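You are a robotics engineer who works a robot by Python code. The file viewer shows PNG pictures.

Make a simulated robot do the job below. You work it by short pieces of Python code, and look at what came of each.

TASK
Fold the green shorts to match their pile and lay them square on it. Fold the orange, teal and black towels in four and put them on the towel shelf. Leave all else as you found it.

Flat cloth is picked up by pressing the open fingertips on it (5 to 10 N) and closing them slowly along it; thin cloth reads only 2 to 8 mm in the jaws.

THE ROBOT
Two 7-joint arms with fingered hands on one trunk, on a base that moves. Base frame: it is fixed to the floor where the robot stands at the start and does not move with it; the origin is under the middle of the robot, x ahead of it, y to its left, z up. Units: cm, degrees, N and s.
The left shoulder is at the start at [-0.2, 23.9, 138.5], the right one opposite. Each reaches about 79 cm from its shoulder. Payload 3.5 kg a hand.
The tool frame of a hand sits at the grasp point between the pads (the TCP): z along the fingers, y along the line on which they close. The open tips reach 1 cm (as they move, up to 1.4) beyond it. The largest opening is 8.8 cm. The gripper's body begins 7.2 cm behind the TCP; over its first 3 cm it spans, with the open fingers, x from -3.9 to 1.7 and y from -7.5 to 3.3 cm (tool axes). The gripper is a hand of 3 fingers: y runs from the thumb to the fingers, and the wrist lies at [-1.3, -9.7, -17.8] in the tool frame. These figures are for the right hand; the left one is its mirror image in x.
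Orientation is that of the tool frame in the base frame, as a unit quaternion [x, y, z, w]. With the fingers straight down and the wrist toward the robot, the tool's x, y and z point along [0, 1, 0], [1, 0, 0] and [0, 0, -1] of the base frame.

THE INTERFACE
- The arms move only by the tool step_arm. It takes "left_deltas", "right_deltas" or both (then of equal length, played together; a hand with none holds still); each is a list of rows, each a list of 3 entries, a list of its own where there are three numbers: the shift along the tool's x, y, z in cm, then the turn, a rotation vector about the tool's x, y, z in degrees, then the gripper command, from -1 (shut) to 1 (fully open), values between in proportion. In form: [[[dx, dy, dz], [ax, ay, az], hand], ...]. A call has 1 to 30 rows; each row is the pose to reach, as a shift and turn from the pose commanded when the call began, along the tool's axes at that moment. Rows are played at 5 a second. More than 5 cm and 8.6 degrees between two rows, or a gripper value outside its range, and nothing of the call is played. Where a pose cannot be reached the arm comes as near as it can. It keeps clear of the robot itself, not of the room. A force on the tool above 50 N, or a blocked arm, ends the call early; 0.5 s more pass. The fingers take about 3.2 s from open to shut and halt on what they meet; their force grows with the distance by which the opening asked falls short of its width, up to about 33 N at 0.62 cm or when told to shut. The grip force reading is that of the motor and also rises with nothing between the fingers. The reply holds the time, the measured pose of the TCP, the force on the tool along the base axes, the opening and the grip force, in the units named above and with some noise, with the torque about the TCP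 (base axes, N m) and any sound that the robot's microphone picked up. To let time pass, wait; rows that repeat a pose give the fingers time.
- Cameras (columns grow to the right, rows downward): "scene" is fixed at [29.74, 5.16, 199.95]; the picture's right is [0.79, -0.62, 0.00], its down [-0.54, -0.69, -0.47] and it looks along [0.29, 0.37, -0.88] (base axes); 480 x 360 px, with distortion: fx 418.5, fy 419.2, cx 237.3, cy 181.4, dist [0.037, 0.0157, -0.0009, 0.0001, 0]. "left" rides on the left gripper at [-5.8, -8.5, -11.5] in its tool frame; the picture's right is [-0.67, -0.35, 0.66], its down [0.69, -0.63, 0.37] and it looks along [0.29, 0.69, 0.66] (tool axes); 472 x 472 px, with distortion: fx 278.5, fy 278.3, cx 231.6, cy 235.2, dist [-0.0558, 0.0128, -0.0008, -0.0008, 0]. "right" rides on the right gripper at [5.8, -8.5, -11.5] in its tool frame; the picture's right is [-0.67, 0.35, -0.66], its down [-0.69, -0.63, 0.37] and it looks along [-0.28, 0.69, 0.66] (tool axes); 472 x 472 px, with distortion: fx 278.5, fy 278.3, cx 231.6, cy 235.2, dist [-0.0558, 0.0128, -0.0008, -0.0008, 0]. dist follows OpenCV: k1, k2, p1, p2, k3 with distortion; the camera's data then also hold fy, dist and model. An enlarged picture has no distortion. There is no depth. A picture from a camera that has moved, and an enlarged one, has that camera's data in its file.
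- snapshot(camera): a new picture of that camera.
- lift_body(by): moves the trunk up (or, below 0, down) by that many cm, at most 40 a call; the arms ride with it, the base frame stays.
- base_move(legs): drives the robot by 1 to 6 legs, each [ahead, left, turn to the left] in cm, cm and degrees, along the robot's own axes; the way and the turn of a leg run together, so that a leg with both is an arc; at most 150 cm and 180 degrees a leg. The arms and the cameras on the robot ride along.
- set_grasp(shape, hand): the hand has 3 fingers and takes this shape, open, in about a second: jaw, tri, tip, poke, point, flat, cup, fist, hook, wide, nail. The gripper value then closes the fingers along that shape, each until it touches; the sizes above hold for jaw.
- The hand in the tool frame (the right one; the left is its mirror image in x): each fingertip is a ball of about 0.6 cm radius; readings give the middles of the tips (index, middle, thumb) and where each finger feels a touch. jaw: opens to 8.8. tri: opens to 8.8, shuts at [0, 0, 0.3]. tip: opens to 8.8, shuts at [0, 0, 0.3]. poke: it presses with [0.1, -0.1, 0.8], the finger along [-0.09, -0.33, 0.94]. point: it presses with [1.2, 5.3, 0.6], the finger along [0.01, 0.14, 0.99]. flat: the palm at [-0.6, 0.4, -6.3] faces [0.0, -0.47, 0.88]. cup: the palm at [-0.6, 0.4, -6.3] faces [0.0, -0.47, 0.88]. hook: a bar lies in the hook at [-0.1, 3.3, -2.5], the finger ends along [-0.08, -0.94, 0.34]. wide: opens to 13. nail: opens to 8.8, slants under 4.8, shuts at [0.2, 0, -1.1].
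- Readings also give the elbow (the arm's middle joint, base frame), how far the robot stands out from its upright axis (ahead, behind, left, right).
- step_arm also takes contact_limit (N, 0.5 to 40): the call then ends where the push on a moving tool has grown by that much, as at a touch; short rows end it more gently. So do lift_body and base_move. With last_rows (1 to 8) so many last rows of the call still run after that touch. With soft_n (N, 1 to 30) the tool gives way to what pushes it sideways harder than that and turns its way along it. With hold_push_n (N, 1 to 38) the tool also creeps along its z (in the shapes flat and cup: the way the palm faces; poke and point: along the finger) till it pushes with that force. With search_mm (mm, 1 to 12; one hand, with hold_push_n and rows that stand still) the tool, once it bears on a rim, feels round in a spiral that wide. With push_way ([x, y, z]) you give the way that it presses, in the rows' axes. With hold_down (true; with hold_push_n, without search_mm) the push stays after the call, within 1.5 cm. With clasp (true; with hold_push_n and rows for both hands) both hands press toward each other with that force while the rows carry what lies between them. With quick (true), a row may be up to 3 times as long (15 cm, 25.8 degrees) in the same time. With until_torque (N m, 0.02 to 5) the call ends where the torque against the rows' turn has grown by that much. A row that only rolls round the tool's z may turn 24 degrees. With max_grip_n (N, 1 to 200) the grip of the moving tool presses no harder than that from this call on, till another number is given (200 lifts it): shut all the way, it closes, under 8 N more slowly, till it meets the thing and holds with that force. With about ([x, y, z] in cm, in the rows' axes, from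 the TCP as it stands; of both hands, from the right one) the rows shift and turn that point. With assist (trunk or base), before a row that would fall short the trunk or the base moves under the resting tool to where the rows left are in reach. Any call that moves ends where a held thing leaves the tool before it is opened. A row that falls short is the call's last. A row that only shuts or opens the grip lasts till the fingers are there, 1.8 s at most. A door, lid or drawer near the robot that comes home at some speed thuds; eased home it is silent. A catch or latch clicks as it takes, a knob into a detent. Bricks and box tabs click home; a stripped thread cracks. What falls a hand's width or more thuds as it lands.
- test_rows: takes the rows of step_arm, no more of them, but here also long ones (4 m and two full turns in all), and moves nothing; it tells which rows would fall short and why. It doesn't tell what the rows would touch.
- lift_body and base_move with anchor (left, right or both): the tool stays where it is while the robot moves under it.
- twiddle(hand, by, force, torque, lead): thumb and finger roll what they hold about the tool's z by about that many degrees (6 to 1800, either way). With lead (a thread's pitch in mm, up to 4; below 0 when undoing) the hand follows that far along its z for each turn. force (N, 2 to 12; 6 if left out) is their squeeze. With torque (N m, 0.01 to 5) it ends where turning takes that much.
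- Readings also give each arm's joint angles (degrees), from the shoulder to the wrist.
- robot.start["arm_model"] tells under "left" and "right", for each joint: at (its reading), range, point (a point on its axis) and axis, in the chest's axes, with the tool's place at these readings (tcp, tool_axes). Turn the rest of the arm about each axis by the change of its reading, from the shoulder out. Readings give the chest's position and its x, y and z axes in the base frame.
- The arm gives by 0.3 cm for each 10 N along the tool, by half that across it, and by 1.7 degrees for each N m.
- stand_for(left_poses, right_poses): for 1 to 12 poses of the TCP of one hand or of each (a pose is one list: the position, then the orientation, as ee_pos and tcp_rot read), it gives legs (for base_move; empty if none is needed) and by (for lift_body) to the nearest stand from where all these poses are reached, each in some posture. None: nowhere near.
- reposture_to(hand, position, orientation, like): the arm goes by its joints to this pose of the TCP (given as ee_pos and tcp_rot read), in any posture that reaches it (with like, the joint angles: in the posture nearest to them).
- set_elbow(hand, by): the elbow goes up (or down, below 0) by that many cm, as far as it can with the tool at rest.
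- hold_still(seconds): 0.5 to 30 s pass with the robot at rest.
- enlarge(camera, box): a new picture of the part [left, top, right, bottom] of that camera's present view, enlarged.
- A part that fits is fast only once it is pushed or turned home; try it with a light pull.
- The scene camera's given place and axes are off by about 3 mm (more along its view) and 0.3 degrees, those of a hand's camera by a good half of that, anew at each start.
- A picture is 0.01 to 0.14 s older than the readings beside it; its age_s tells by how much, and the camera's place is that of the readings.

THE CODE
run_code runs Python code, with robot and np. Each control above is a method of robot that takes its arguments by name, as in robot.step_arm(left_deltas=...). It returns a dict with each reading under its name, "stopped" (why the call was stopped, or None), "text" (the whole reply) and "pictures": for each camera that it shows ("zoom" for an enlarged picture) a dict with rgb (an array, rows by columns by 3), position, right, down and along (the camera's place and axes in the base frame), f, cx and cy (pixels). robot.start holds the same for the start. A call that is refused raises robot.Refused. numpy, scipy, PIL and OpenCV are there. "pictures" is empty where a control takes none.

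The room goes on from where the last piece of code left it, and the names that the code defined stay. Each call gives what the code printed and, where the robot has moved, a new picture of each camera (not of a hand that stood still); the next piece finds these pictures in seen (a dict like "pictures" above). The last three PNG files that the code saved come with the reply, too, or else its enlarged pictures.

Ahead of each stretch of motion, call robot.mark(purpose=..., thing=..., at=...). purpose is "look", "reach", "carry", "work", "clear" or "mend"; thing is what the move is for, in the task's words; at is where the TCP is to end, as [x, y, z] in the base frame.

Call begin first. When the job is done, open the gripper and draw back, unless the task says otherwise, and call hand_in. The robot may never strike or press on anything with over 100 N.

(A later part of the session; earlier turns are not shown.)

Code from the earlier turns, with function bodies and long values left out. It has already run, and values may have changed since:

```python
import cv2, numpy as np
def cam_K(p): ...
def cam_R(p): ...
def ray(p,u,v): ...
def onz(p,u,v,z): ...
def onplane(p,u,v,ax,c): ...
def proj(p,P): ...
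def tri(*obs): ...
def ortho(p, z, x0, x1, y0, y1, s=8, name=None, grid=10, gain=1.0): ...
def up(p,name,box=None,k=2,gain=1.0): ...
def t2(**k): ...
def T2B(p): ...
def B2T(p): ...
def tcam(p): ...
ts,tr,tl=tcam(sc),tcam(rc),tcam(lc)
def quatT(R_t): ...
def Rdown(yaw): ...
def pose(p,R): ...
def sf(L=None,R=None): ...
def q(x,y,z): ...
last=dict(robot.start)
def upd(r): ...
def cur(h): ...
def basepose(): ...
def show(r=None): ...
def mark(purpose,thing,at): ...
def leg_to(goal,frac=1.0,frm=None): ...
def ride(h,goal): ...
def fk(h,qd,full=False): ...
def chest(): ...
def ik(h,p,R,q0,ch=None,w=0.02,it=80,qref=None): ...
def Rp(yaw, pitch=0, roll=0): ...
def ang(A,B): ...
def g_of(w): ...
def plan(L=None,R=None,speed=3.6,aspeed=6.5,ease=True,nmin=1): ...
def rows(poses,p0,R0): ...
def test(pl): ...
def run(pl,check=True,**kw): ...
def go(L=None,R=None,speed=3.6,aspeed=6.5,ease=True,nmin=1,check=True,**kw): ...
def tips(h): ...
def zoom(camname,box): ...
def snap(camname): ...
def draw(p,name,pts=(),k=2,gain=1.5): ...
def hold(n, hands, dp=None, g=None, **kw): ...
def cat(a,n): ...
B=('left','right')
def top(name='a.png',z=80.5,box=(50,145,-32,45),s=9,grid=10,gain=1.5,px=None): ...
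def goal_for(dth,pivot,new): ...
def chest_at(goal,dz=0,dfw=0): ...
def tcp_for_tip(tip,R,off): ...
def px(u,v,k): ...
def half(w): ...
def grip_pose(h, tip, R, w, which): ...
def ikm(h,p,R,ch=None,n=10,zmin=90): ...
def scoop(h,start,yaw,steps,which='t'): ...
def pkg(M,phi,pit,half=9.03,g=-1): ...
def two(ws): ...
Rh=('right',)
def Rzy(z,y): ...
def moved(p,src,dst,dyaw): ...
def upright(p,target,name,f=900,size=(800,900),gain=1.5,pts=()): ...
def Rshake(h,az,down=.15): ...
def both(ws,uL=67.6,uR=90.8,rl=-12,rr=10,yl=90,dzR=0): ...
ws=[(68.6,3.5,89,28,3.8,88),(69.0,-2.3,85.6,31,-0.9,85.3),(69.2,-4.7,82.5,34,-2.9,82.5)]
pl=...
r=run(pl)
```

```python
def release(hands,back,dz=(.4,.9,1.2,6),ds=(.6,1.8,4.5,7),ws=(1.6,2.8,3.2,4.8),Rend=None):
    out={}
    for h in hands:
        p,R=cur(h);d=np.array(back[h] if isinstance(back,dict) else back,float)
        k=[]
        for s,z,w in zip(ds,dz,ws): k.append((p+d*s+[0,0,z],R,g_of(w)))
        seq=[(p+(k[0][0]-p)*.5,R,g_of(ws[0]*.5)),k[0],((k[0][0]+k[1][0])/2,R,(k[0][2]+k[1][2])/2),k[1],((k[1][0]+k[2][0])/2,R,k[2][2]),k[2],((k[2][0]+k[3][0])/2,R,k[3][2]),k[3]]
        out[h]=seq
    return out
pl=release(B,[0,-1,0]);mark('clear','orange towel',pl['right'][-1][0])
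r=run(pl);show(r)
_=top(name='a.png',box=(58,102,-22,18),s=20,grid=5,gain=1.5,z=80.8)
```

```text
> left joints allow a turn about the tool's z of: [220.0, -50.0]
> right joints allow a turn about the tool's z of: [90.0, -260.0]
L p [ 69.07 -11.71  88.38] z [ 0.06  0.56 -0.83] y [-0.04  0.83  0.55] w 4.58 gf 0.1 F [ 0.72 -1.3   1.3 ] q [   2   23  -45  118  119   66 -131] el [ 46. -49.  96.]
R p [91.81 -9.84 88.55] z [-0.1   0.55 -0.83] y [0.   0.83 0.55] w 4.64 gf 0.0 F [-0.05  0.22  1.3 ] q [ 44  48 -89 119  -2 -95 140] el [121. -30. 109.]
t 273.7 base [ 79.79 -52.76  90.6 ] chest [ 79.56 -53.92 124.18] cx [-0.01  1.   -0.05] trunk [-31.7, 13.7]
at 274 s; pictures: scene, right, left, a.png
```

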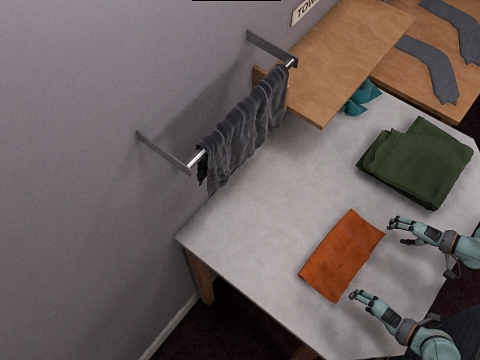

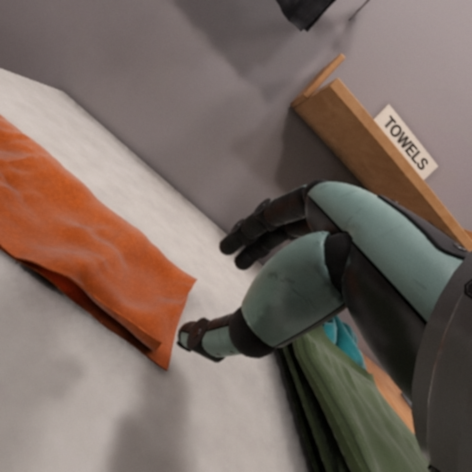

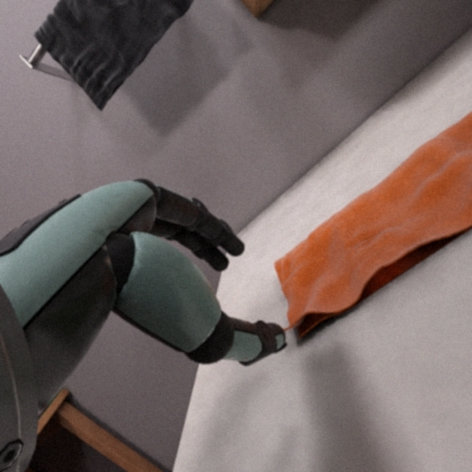

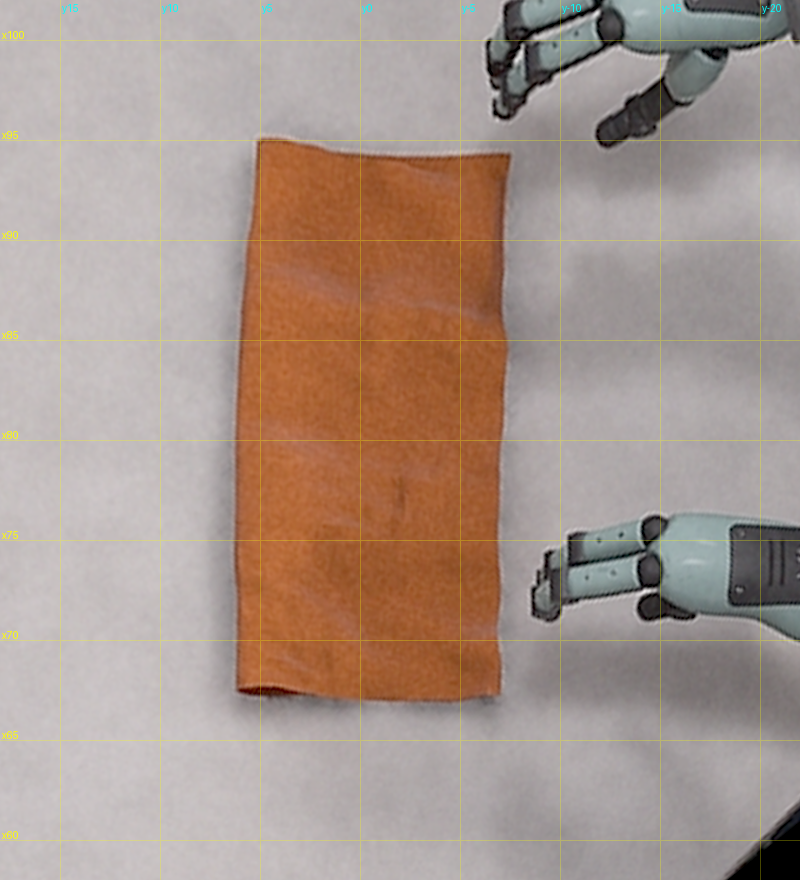

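```python
def repo(h,p,R,like):
    qq,e1,e2,pts=ik(h,p,R,like);print('repo',qq.round(),round(e1,1),round(e2,1),pts[3].round())
    return upd(robot.reposture_to(hand=h,position=[float(v) for v in T2B(p)],orientation=[float(v) for v in quatT(R)],like=[float(v) for v in qq]))
mark('clear','orange towel',[57,-10,100])
r=repo('left',[57,-10,100],Rp(80,15),[30,30,-25,115,45,-100,70]);show(r)
g5=g_of(5.0)
mark('reach','orange towel',[80.9,-1.2,81.5])
pl=plan(R=[([85,-4,88],Rp(145,12),g5),([80.9,-1.2,83.2],Rp(179,1),g5)],speed=3,aspeed=7.5);print(len(pl['right']),test(pl))
r=run(pl);show(r)
z=zoom('right',[100,140,380,420]);T=tips('right');T2=T.copy();T2[:,2]=80.7
draw(z,'a.png',list(T2),k=1.5,gain=1.5);print(T)
```

```text
repo [ 13.  45. -16. 135.  49. -89.  61.] 0.0 0.0 [ 35. -43. 103.]
L p [ 56.93 -10.   100.01] z [ 0.04  0.25 -0.97] y [0.17 0.95 0.26] w 4.67 gf 0.0 F [ 1.17 -0.69 -1.  ] q [ 13  45 -16 135  49 -90  62] el [ 35. -43. 103.]
R p [91.74 -9.82 88.51] z [-0.1   0.55 -0.83] y [0.   0.83 0.56] w 4.67 gf 0.0 F [-0.65 -0.16 -0.1 ] q [ 44  48 -89 119  -3 -95 140] el [121. -30. 109.]
t 276.9 base [ 79.79 -52.76  90.6 ] chest [ 79.5  -53.84 124.24] cx [-0.01  1.   -0.05] trunk [-31.7, 13.7]
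14 every row is in reach
> right joints allow a turn about the tool's z of: [160.0, -20.0]
L p [ 56.91 -10.02  99.97] z [ 0.04  0.25 -0.97] y [0.17 0.95 0.26] w 4.67 gf 0.1 F [ 1.3  -1.02 -0.7 ] q [ 13  45 -16 135  49 -90  62] el [ 35. -43. 103.]
R p [80.91 -1.16 83.24] z [-0.02  0.   -1.  ] y [-1.    0.02  0.02] w 4.93 gf 0.0 F [-0.41 -0.42  0.1 ] q [  82   23 -115   55  -26   37   83] el [105. -18. 119.]
t 280.6 base [ 79.79 -52.76  90.6 ] chest [ 79.41 -53.71 124.19] cx [-0.01  1.   -0.05] trunk [-31.7, 13.7]
[[77.82 -1.61 82.96]
 [77.8  -0.24 82.97]
 [83.96 -1.21 82.88]]
at 281 s; pictures: scene, right, left, a.png
```

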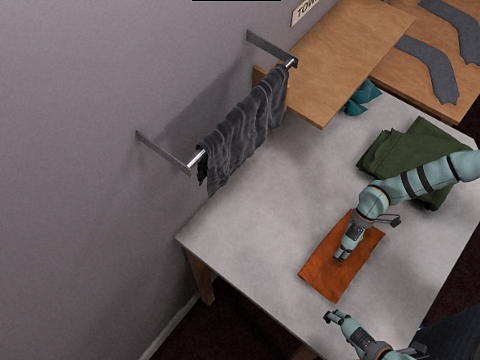

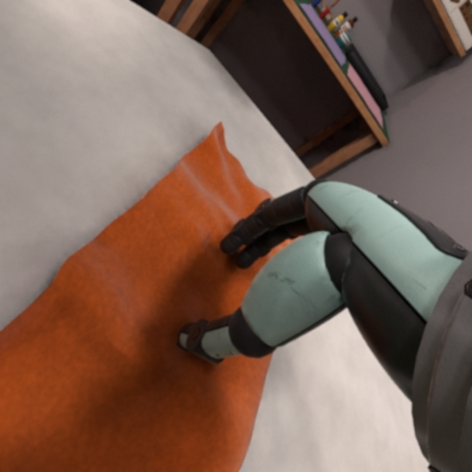

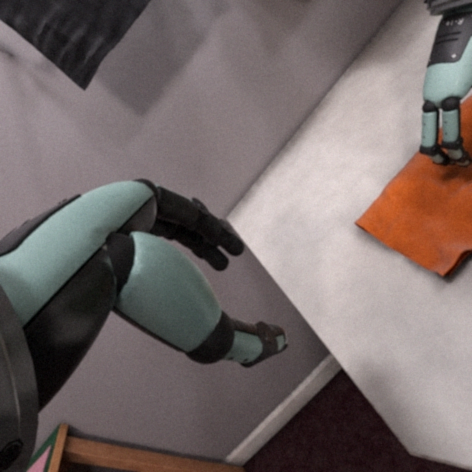

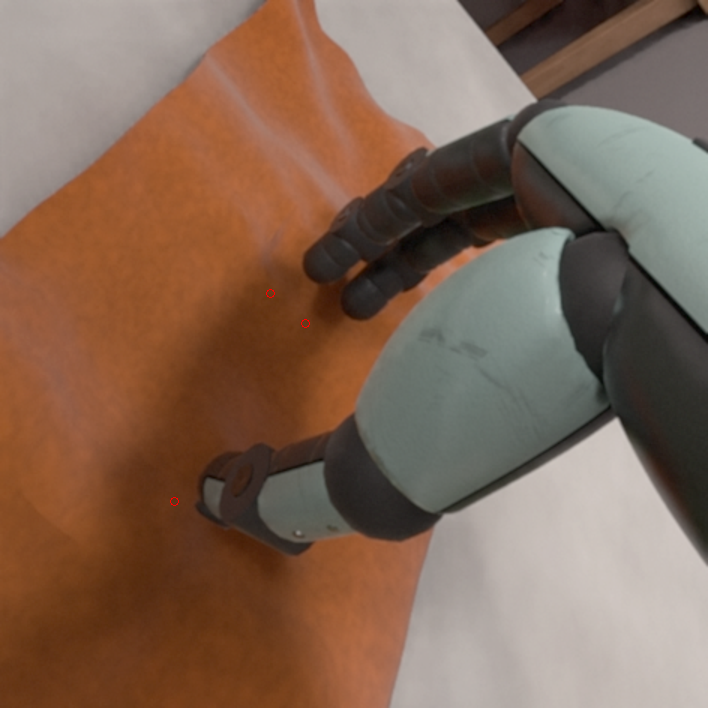

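```python
def press(hands,n=8,tries=3):
    r=run(cat(hold(1,hands,[0,0,-.3]),4),hold_push_n=n)
    for i in range(tries):
        if all(last[h+'_contact_force'][2]>n*.7 for h in hands): break
        r=run(hold(4,hands),hold_push_n=n)
    return r
r=go(R=[([80.8,-1.2,81.6],Rp(179.5,0),g5)],speed=1.2);r=press(Rh);show(r);print(tips('right'))
mark('work','orange towel',[80.8,-1.2,81.2])
r=run(cat(hold(12,Rh,None,g=-1),3),hold_push_n=8);show(r);print(last['right_fingertips'])
_=top(name='a.png',box=(58,102,-22,18),s=20,grid=5,gain=1.5,z=80.8)
draw(zoom('left',[330,100,472,290]),'b.png',k=1.6,gain=1.5)
```

```text
> right joints allow a turn about the tool's z of: [160.0, -20.0]
> right joints allow a turn about the tool's z of: [160.0, -20.0]
L p [ 56.92 -10.04  99.98] z [ 0.04  0.25 -0.97] y [0.17 0.95 0.26] w 4.67 gf 0.1 F [ 0.16 -1.06 -0.7 ] q [ 13  45 -16 135  49 -90  62] el [ 35. -43. 103.]
R p [80.84 -1.15 81.19] z [-0.  0. -1.] y [-1.    0.01  0.  ] w 4.93 gf 0.0 F [0.55 0.59 8.1 ] q [  79   20 -115   49  -27   40   81] el [103. -19. 117.]
t 282.8 base [ 79.79 -52.76  90.6 ] chest [ 79.41 -53.82 124.19] cx [-0.01  1.   -0.05] trunk [-31.7, 13.7]
[[77.83 -1.63 80.75]
 [77.81 -0.15 80.95]
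 [84.06 -1.13 80.88]]
> right joints allow a turn about the tool's z of: [160.0, -20.0]
L p [ 56.89 -10.07 100.  ] z [ 0.04  0.25 -0.97] y [0.17 0.95 0.26] w 4.67 gf 0.0 F [ 0.41 -1.33 -0.8 ] q [ 13  45 -16 135  49 -90  62] el [ 35. -43. 103.]
R p [80.81 -1.17 81.16] z [-0.  0. -1.] y [-1.    0.01  0.  ] w 0.99 gf 13.8 F [-0.09 -0.8   8.3 ] q [  79   19 -115   49  -27   40   81] el [103. -19. 117.]
t 287.2 base [ 79.78 -52.76  90.6 ] chest [ 79.39 -53.84 124.2 ] cx [-0.01  1.   -0.05] trunk [-31.7, 13.7]
[[0.4, 0.83, 0.24], [-0.87, 1.03, 0.3], [0.16, -0.37, 0.02]]
at 287 s; pictures: scene, right, a.png, b.png
```

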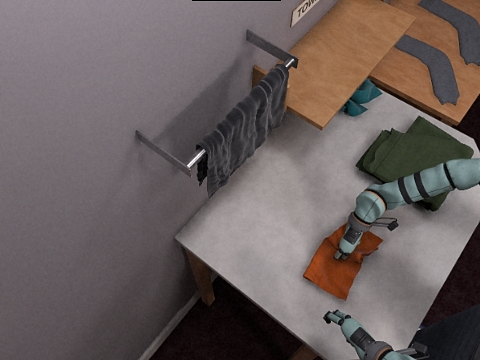

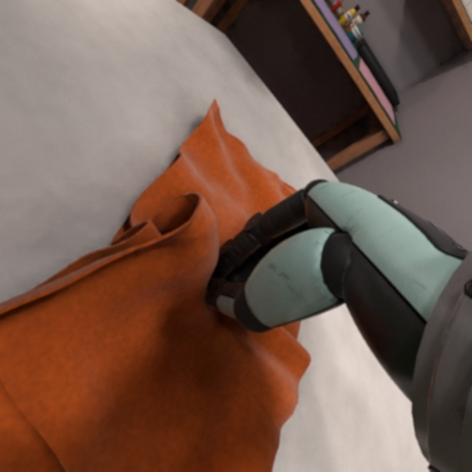

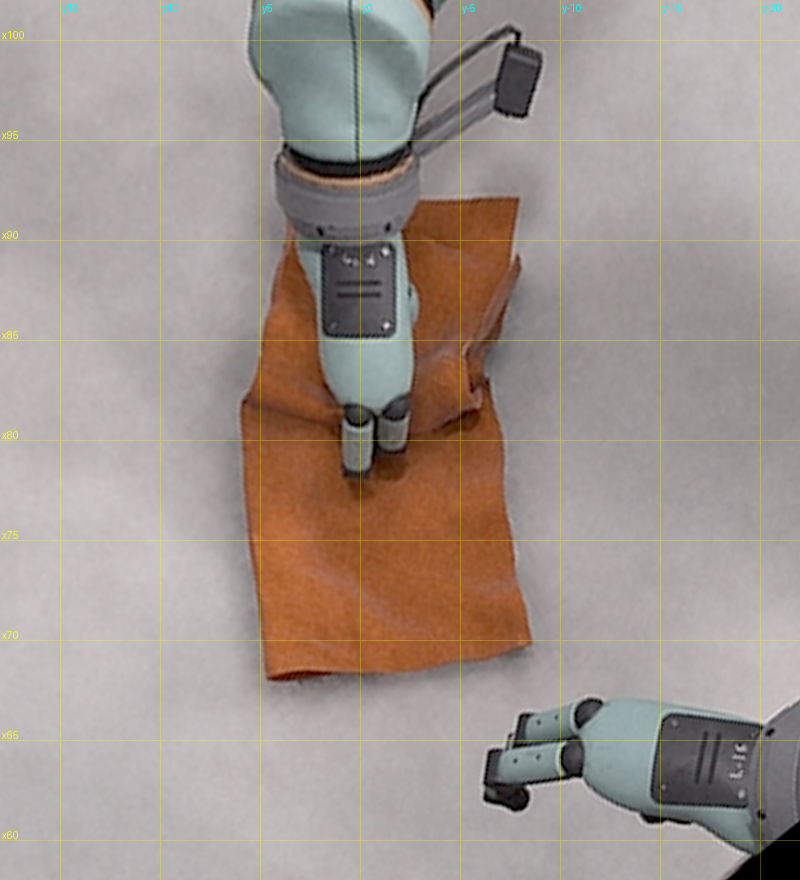

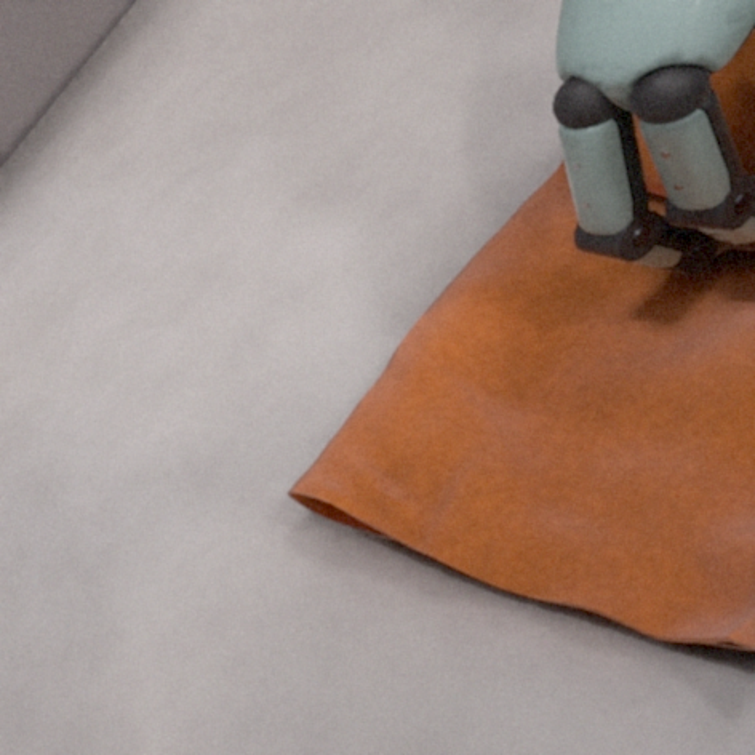

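```python
mark('carry','orange towel',[82,-1,99])
pl=plan(R=[([80.8,-1.2,90],Rp(179.5,0),-1),([81,-1.2,96],Rp(175,0),-1)],speed=2);r=run(pl);show(r)
draw(zoom('scene',[310,205,390,290]),'a.png',k=2,gain=1.6)
PL=snap('left');upright(PL,[81,-1,90],'b.png',f=1000,gain=1.6);draw(snap('right'),'c.png',k=1.8,gain=1.5)
```

```text
> right joints allow a turn about the tool's z of: [80.0, -60.0]
L p [ 56.93 -10.01  99.98] z [ 0.04  0.25 -0.97] y [0.17 0.95 0.26] w 4.67 gf 0.0 F [ 0.56 -1.57 -0.4 ] q [ 13  45 -16 135  49 -90  62] el [ 35. -43. 103.]
R p [80.99 -1.27 95.72] z [ 0.01 -0.   -1.  ] y [-1.    0.08 -0.01] w 0.26 gf 13.9 F [0.91 0.81 0.  ] q [ 101   33 -120   76  -24   33   98] el [107. -18. 130.]
t 289.5 base [ 79.79 -52.76  90.6 ] chest [ 79.42 -53.72 124.19] cx [-0.01  1.   -0.05] trunk [-31.7, 13.7]
at 290 s; pictures: scene, right, a.png, b.png, c.png
```

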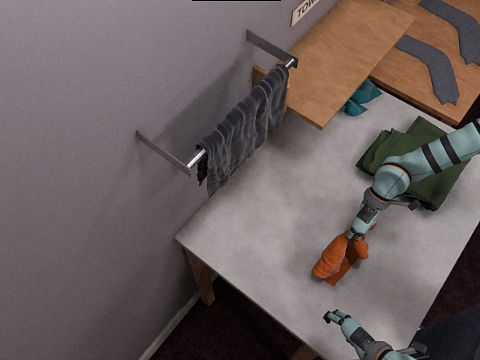

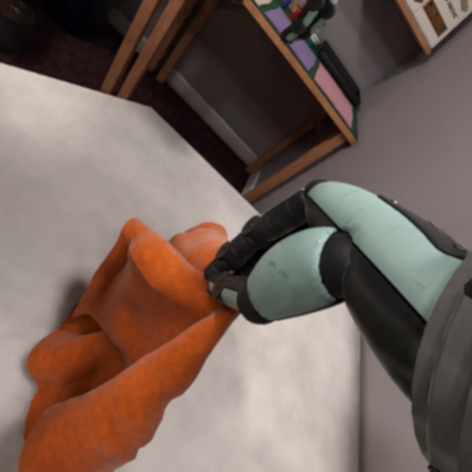

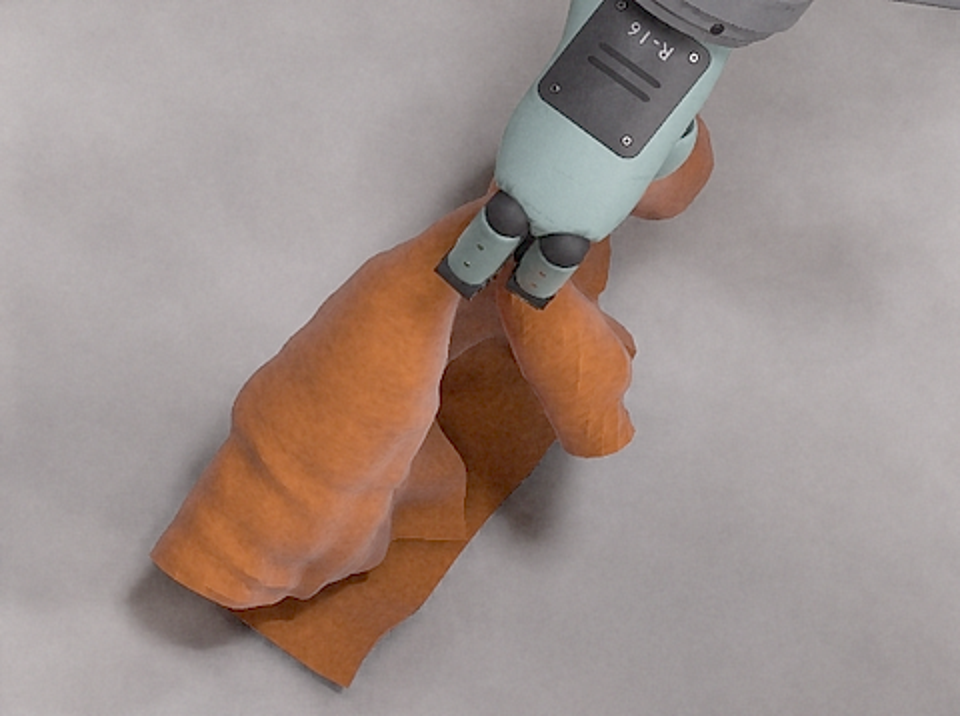

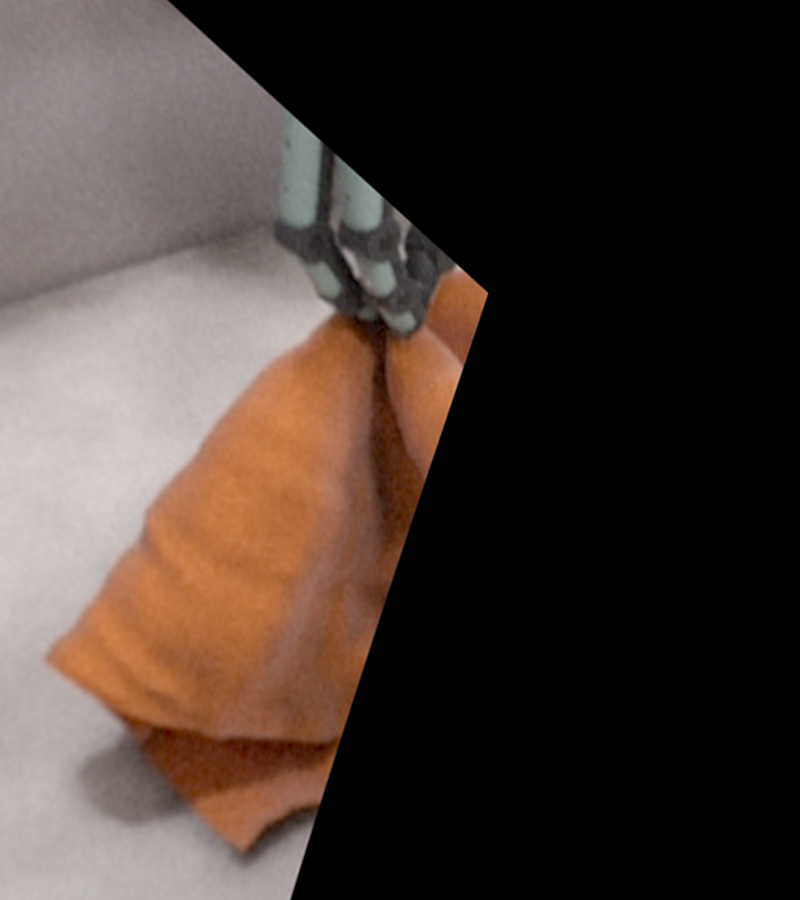

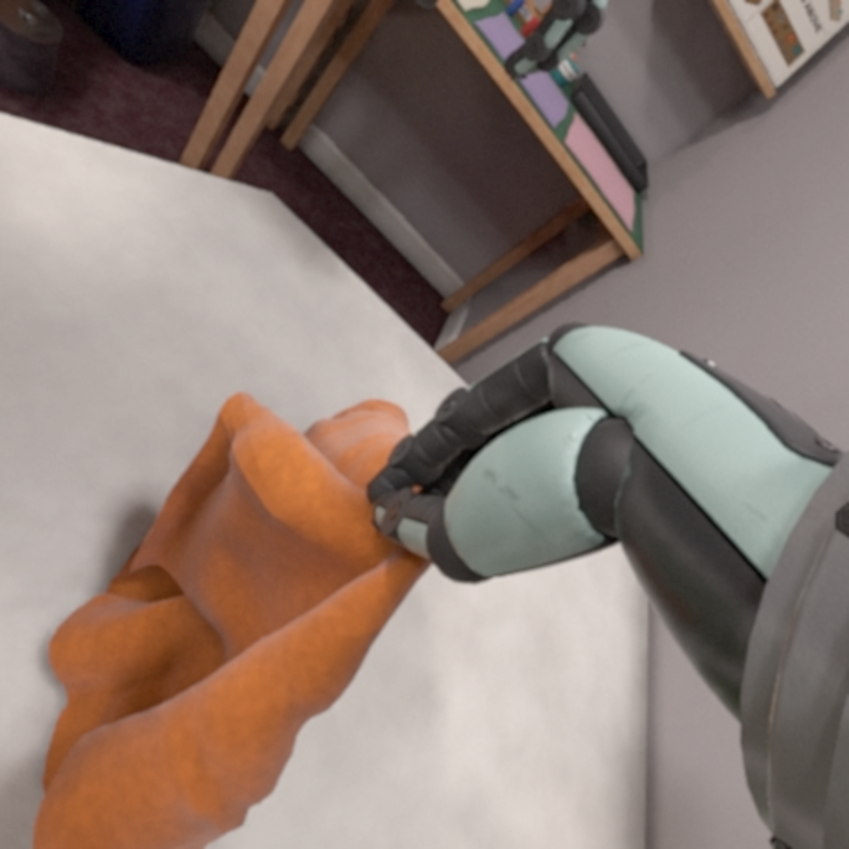

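```python
mark('mend','orange towel',[80.8,-1.8,82.2])
r=go(R=[([80.8,-0.5,90],Rp(179.5,0),-1),([80.8,-1.0,85.5],Rp(179.5,0),-1),([80.8,-2.0,82.2],Rp(179.5,0),-1)],speed=1.3);show(r)
_=top(name='a.png',box=(58,102,-22,18),s=20,grid=5,gain=1.5,z=80.8)
draw(snap('right'),'c.png',k=1.8,gain=1.5)
```

```text
> right joints allow a turn about the tool's z of: [160.0, -30.0]
L p [ 56.93 -10.02  99.98] z [ 0.04  0.25 -0.97] y [0.17 0.95 0.26] w 4.67 gf 0.1 F [ 0.65 -1.59 -0.3 ] q [ 13  45 -16 135  49 -90  62] el [ 35. -43. 103.]
R p [80.82 -1.83 82.2 ] z [-0.    0.01 -1.  ] y [-1.    0.01  0.  ] w 0.23 gf 14.4 F [-0.41 -0.01  0.8 ] q [  81   22 -116   56  -26   35   84] el [104. -18. 118.]
t 293.1 base [ 79.79 -52.76  90.6 ] chest [ 79.42 -53.73 124.19] cx [-0.01  1.   -0.05] trunk [-31.7, 13.7]
at 293 s; pictures: scene, right, a.png, c.png
```

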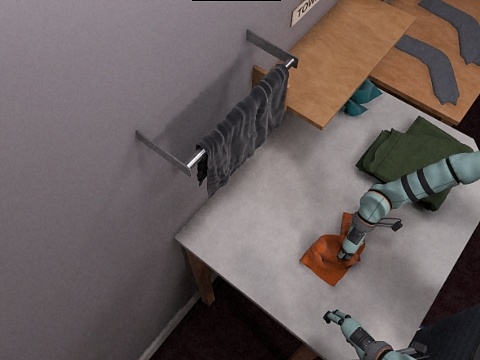

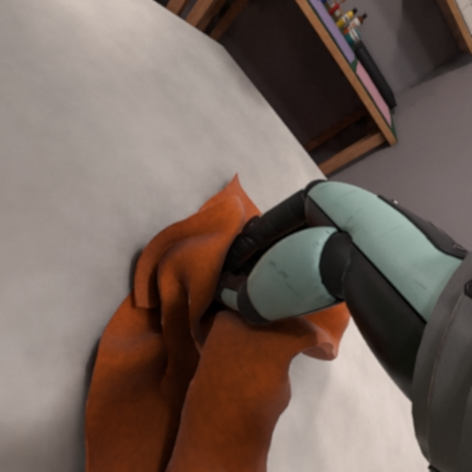

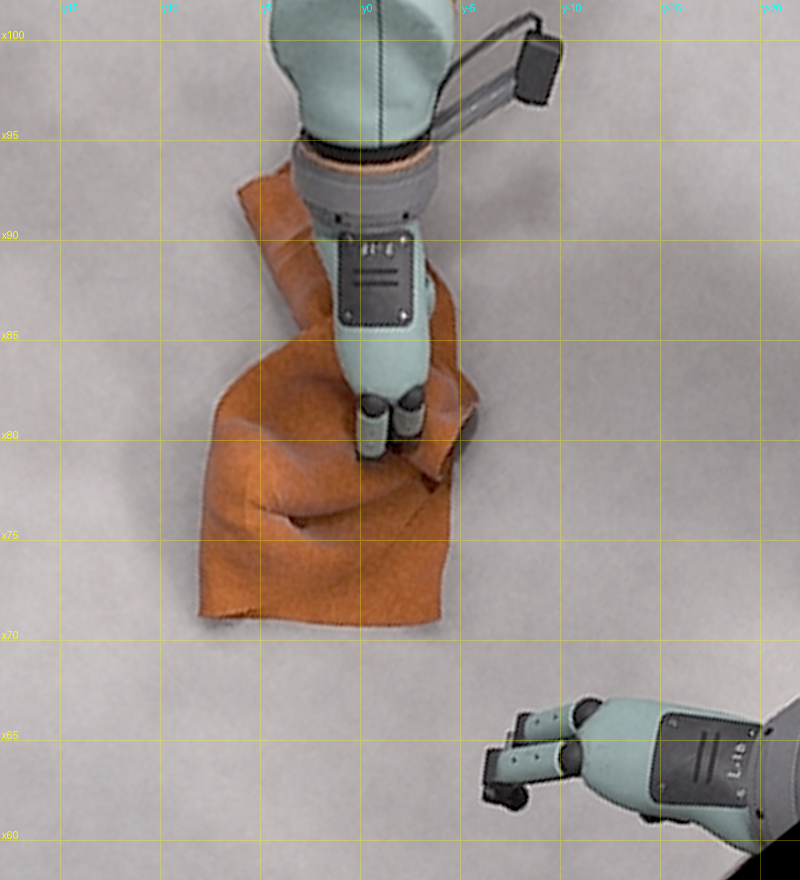

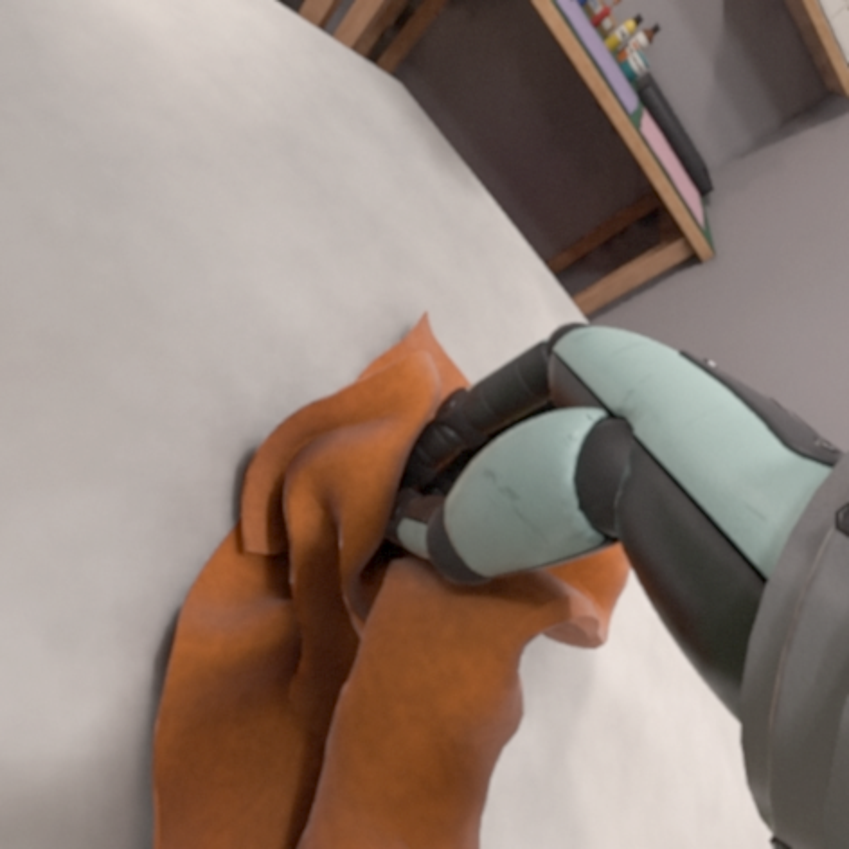

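```python
import inspect
top('a.png',80.5,box=(53,112,-28,30),s=14)
print(cur('right'),cur('left'),basepose())
```

```text
(array([80.82, -1.83, 82.2 ]), array([[-0.02, -1.  , -0.  ],
       [-1.  ,  0.01,  0.01],
       [-0.01,  0.  , -1.  ]])) (array([ 56.93, -10.02,  99.98]), array([[-0.99,  0.17,  0.04],
       [ 0.17,  0.95,  0.25],
       [ 0.  ,  0.26, -0.97]])) [ 79.79 -52.76  90.6 ]
at 293 s; pictures: a.png
```

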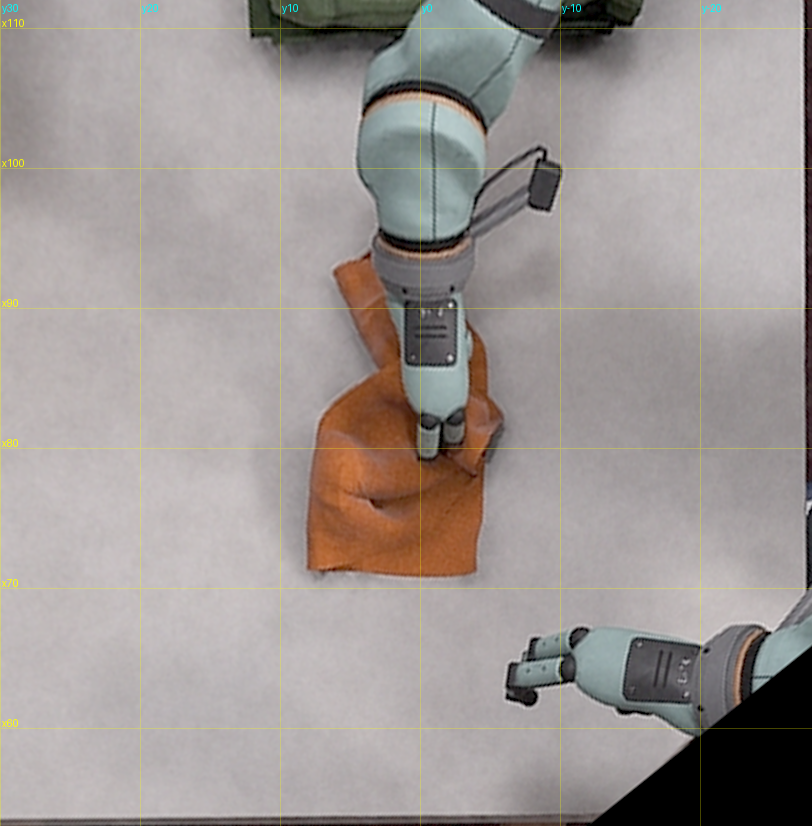

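```python
p,R=cur('right')
mark('mend','orange towel',[81,-4,113])
pl=plan(R=[([81,-2.5,95],Rp(179.5,0),None),([81,-4,113],Rp(170,15),None)],speed=2.6)
print(test(pl))
r=run(pl,max_grip_n=14);show(r)
robot.hold_still(seconds=1.0)
uv=proj(ts,[[81,-4,115],[81,-4,85],[66,-4,98],[96,-4,98],[81,-18,98],[81,10,98]])
print(uv)
b=[uv[:,0].min()-5,uv[:,1].min()-5,uv[:,0].max()+5,uv[:,1].max()+5]
zs=zoom('scene',b);us=upright(zs,[81,-4,100],'a.png',f=2200,size=(800,800))
lc=snap('left');draw(lc,'b.png');rc=snap('right');draw(rc,'c.png')
```

```text
every row is in reach
> right joints allow a turn about the tool's z of: [70.0, -360.0]
L p [ 56.96 -10.01  99.98] z [ 0.04  0.25 -0.97] y [0.17 0.95 0.26] w 4.67 gf 0.0 F [ 0.58 -1.47 -0.3 ] q [ 13  45 -16 135  49 -90  62] el [ 35. -43. 103.]
R p [ 80.97  -4.07 113.04] z [-0.25  0.04 -0.97] y [-0.95  0.16  0.25] w 0.23 gf 14.2 F [ 0.5   0.81 -0.4 ] q [ 114   54 -113   97  -17   30  104] el [115. -23. 139.]
t 296.1 base [ 79.79 -52.76  90.6 ] chest [ 79.47 -53.75 124.19] cx [-0.01  1.   -0.05] trunk [-31.7, 13.7]
[[389.53 211.69]
 [355.7  255.21]
 [336.77 284.4 ]
 [396.95 197.99]
 [418.64 273.02]
 [322.27 207.77]]
at 300 s; pictures: scene, right, a.png, b.png, c.png
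```

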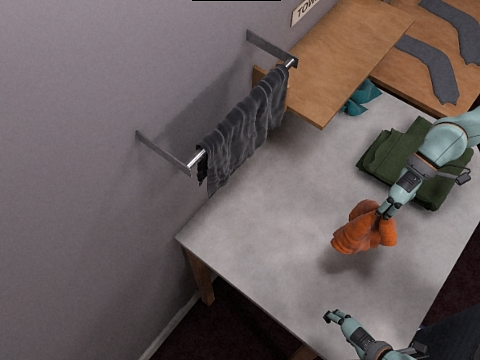

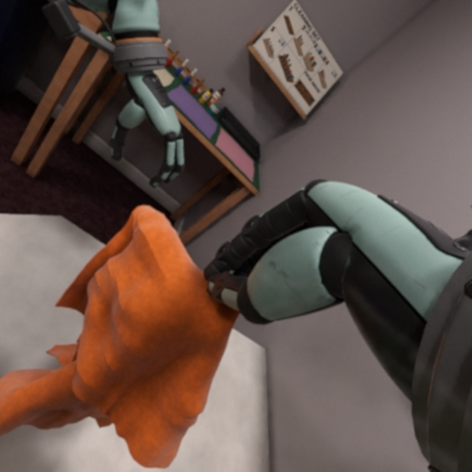

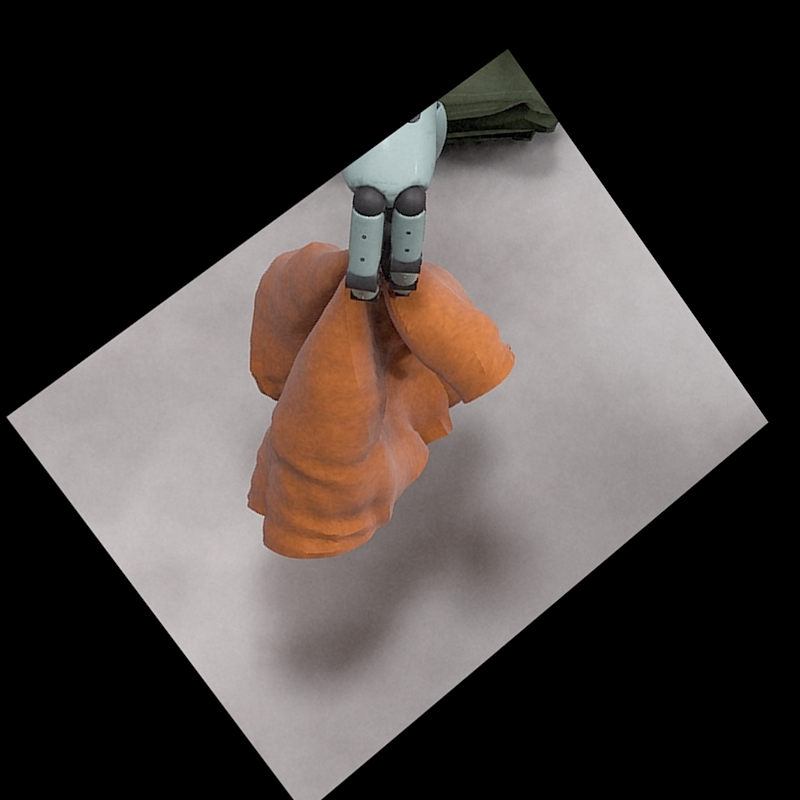

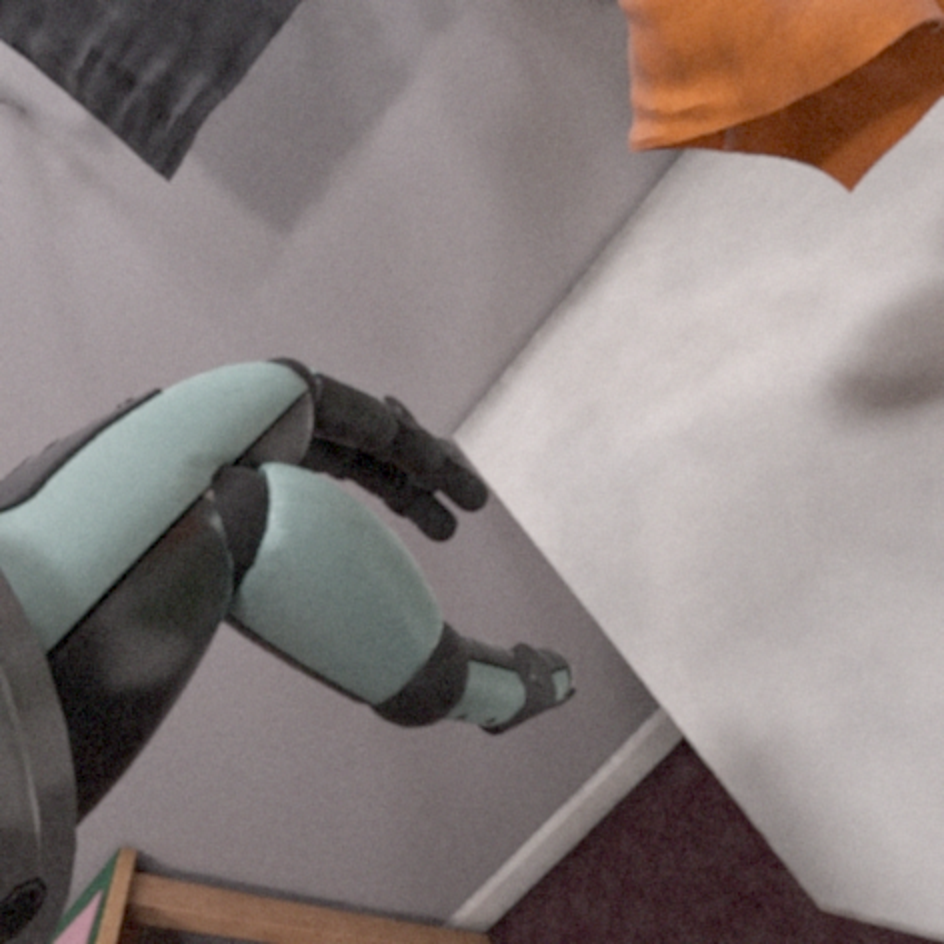

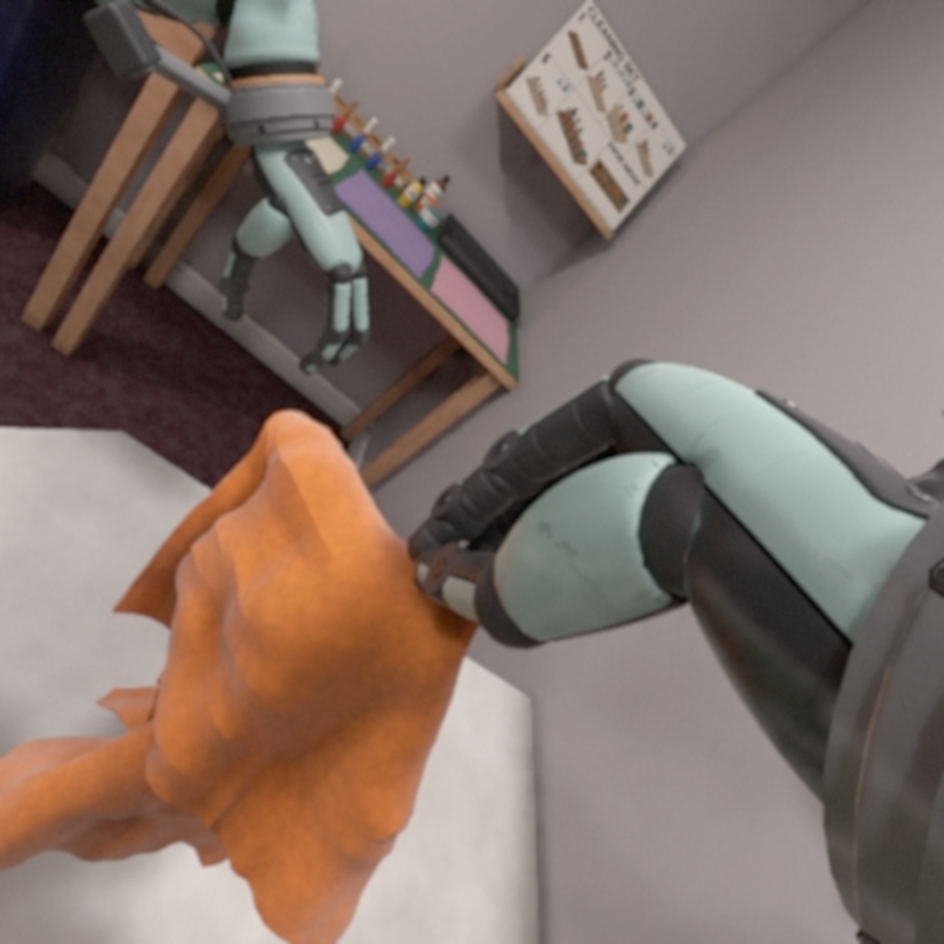

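```python
a=(lc,*px(851,189,2))
for nm,o in [('r1',(rc,*px(115,611,2))),('r2',(rc,*px(98,703,2))),('s1',(us,452,433)),('s2',(us,514,357)),('s3',(us,465,403)),('s4',(us,248,503))]:
    print(nm,tri(a,o))
for n1,o1 in [('r1',(rc,*px(115,611,2))),('r2',(rc,*px(98,703,2)))]:
    for nm,o in [('s1',(us,452,433)),('s2',(us,514,357)),('s3',(us,465,403)),('s4',(us,248,503))]:
        print(n1,nm,tri(o1,o))
print(tri((lc,*px(632,150,2)),(us,265,545)),tri((lc,*px(632,150,2)),(us,248,503)))
```

```text
r1 (array([74.99, -6.98, 95.14]), [1.6, 1.6])
r2 (array([77.63, -4.63, 92.73]), [2.19, 2.19])
s1 (array([77.7 , -5.62, 96.1 ]), [3.08, 3.08])
s2 (array([77.97, -8.21, 98.92]), [5.4, 5.4])
s3 (array([78.2 , -6.1 , 96.71]), [3.92, 3.92])
s4 (array([81.76,  4.3 , 87.6 ]), [0.54, 0.54])
r1 s1 (array([78.92, -7.7 , 99.77]), [1.16, 1.16])
r1 s2 (array([ 81.1 ,  -9.51, 104.06]), [0.13, 0.13])
r1 s3 (array([ 79.8 ,  -8.13, 101.41]), [0.93, 0.93])
r1 s4 (array([76.76, -2.14, 95.94]), [6.19, 6.19])
r2 s1 (array([80.71, -6.89, 96.43]), [0.18, 0.18])
r2 s2 (array([ 82.59,  -8.93, 101.73]), [0.94, 0.94])
r2 s3 (array([81.48, -7.4 , 98.42]), [0.01, 0.01])
r2 s4 (array([78.81, -0.81, 90.67]), [5.2, 5.2])
(array([73.36,  3.04, 99.65]), [0.06, 0.06]) (array([74.81,  4.1 , 99.5 ]), [0.95, 0.95])
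at 300 s; pictures: none, as the robot has not moved
```

```python
mark('reach','orange towel',[66,-15,99])
pl=plan(L=[([66,-15,99],Rshake('left',35),g_of(3.6))])
print(test(pl),len(pl['left']))
r=run(pl);show(r)
lc2=snap('left');ul=upright(lc2,[80,-4,99],'b.png',f=700,size=(900,900))
zs=zoom('scene',b);us=upright(zs,[81,-4,100],'a.png',f=2200,size=(800,800))
rc=snap('right');draw(rc,'c.png')
```

```text
every row is in reach 15
> left joints allow a turn about the tool's z of: [280.0, -30.0]
L p [ 66.01 -15.01  99.04] z [ 0.81  0.57 -0.15] y [-0.57  0.82 -0.  ] w 3.68 gf 0.1 F [ 0.78 -0.59  0.6 ] q [-22   8 -14 131  31 -27  72] el [ 52. -61.  96.]
R p [ 81.03  -4.04 112.99] z [-0.25  0.04 -0.97] y [-0.95  0.16  0.26] w 0.23 gf 13.8 F [0.34 0.13 0.2 ] q [ 114   54 -113   97  -17   30  104] el [115. -23. 139.]
t 303.6 base [ 79.78 -52.76  90.6 ] chest [ 79.54 -53.84 124.16] cx [-0.01  1.   -0.05] trunk [-31.7, 13.7]
at 304 s; pictures: scene, left, b.png, a.png, c.png
```

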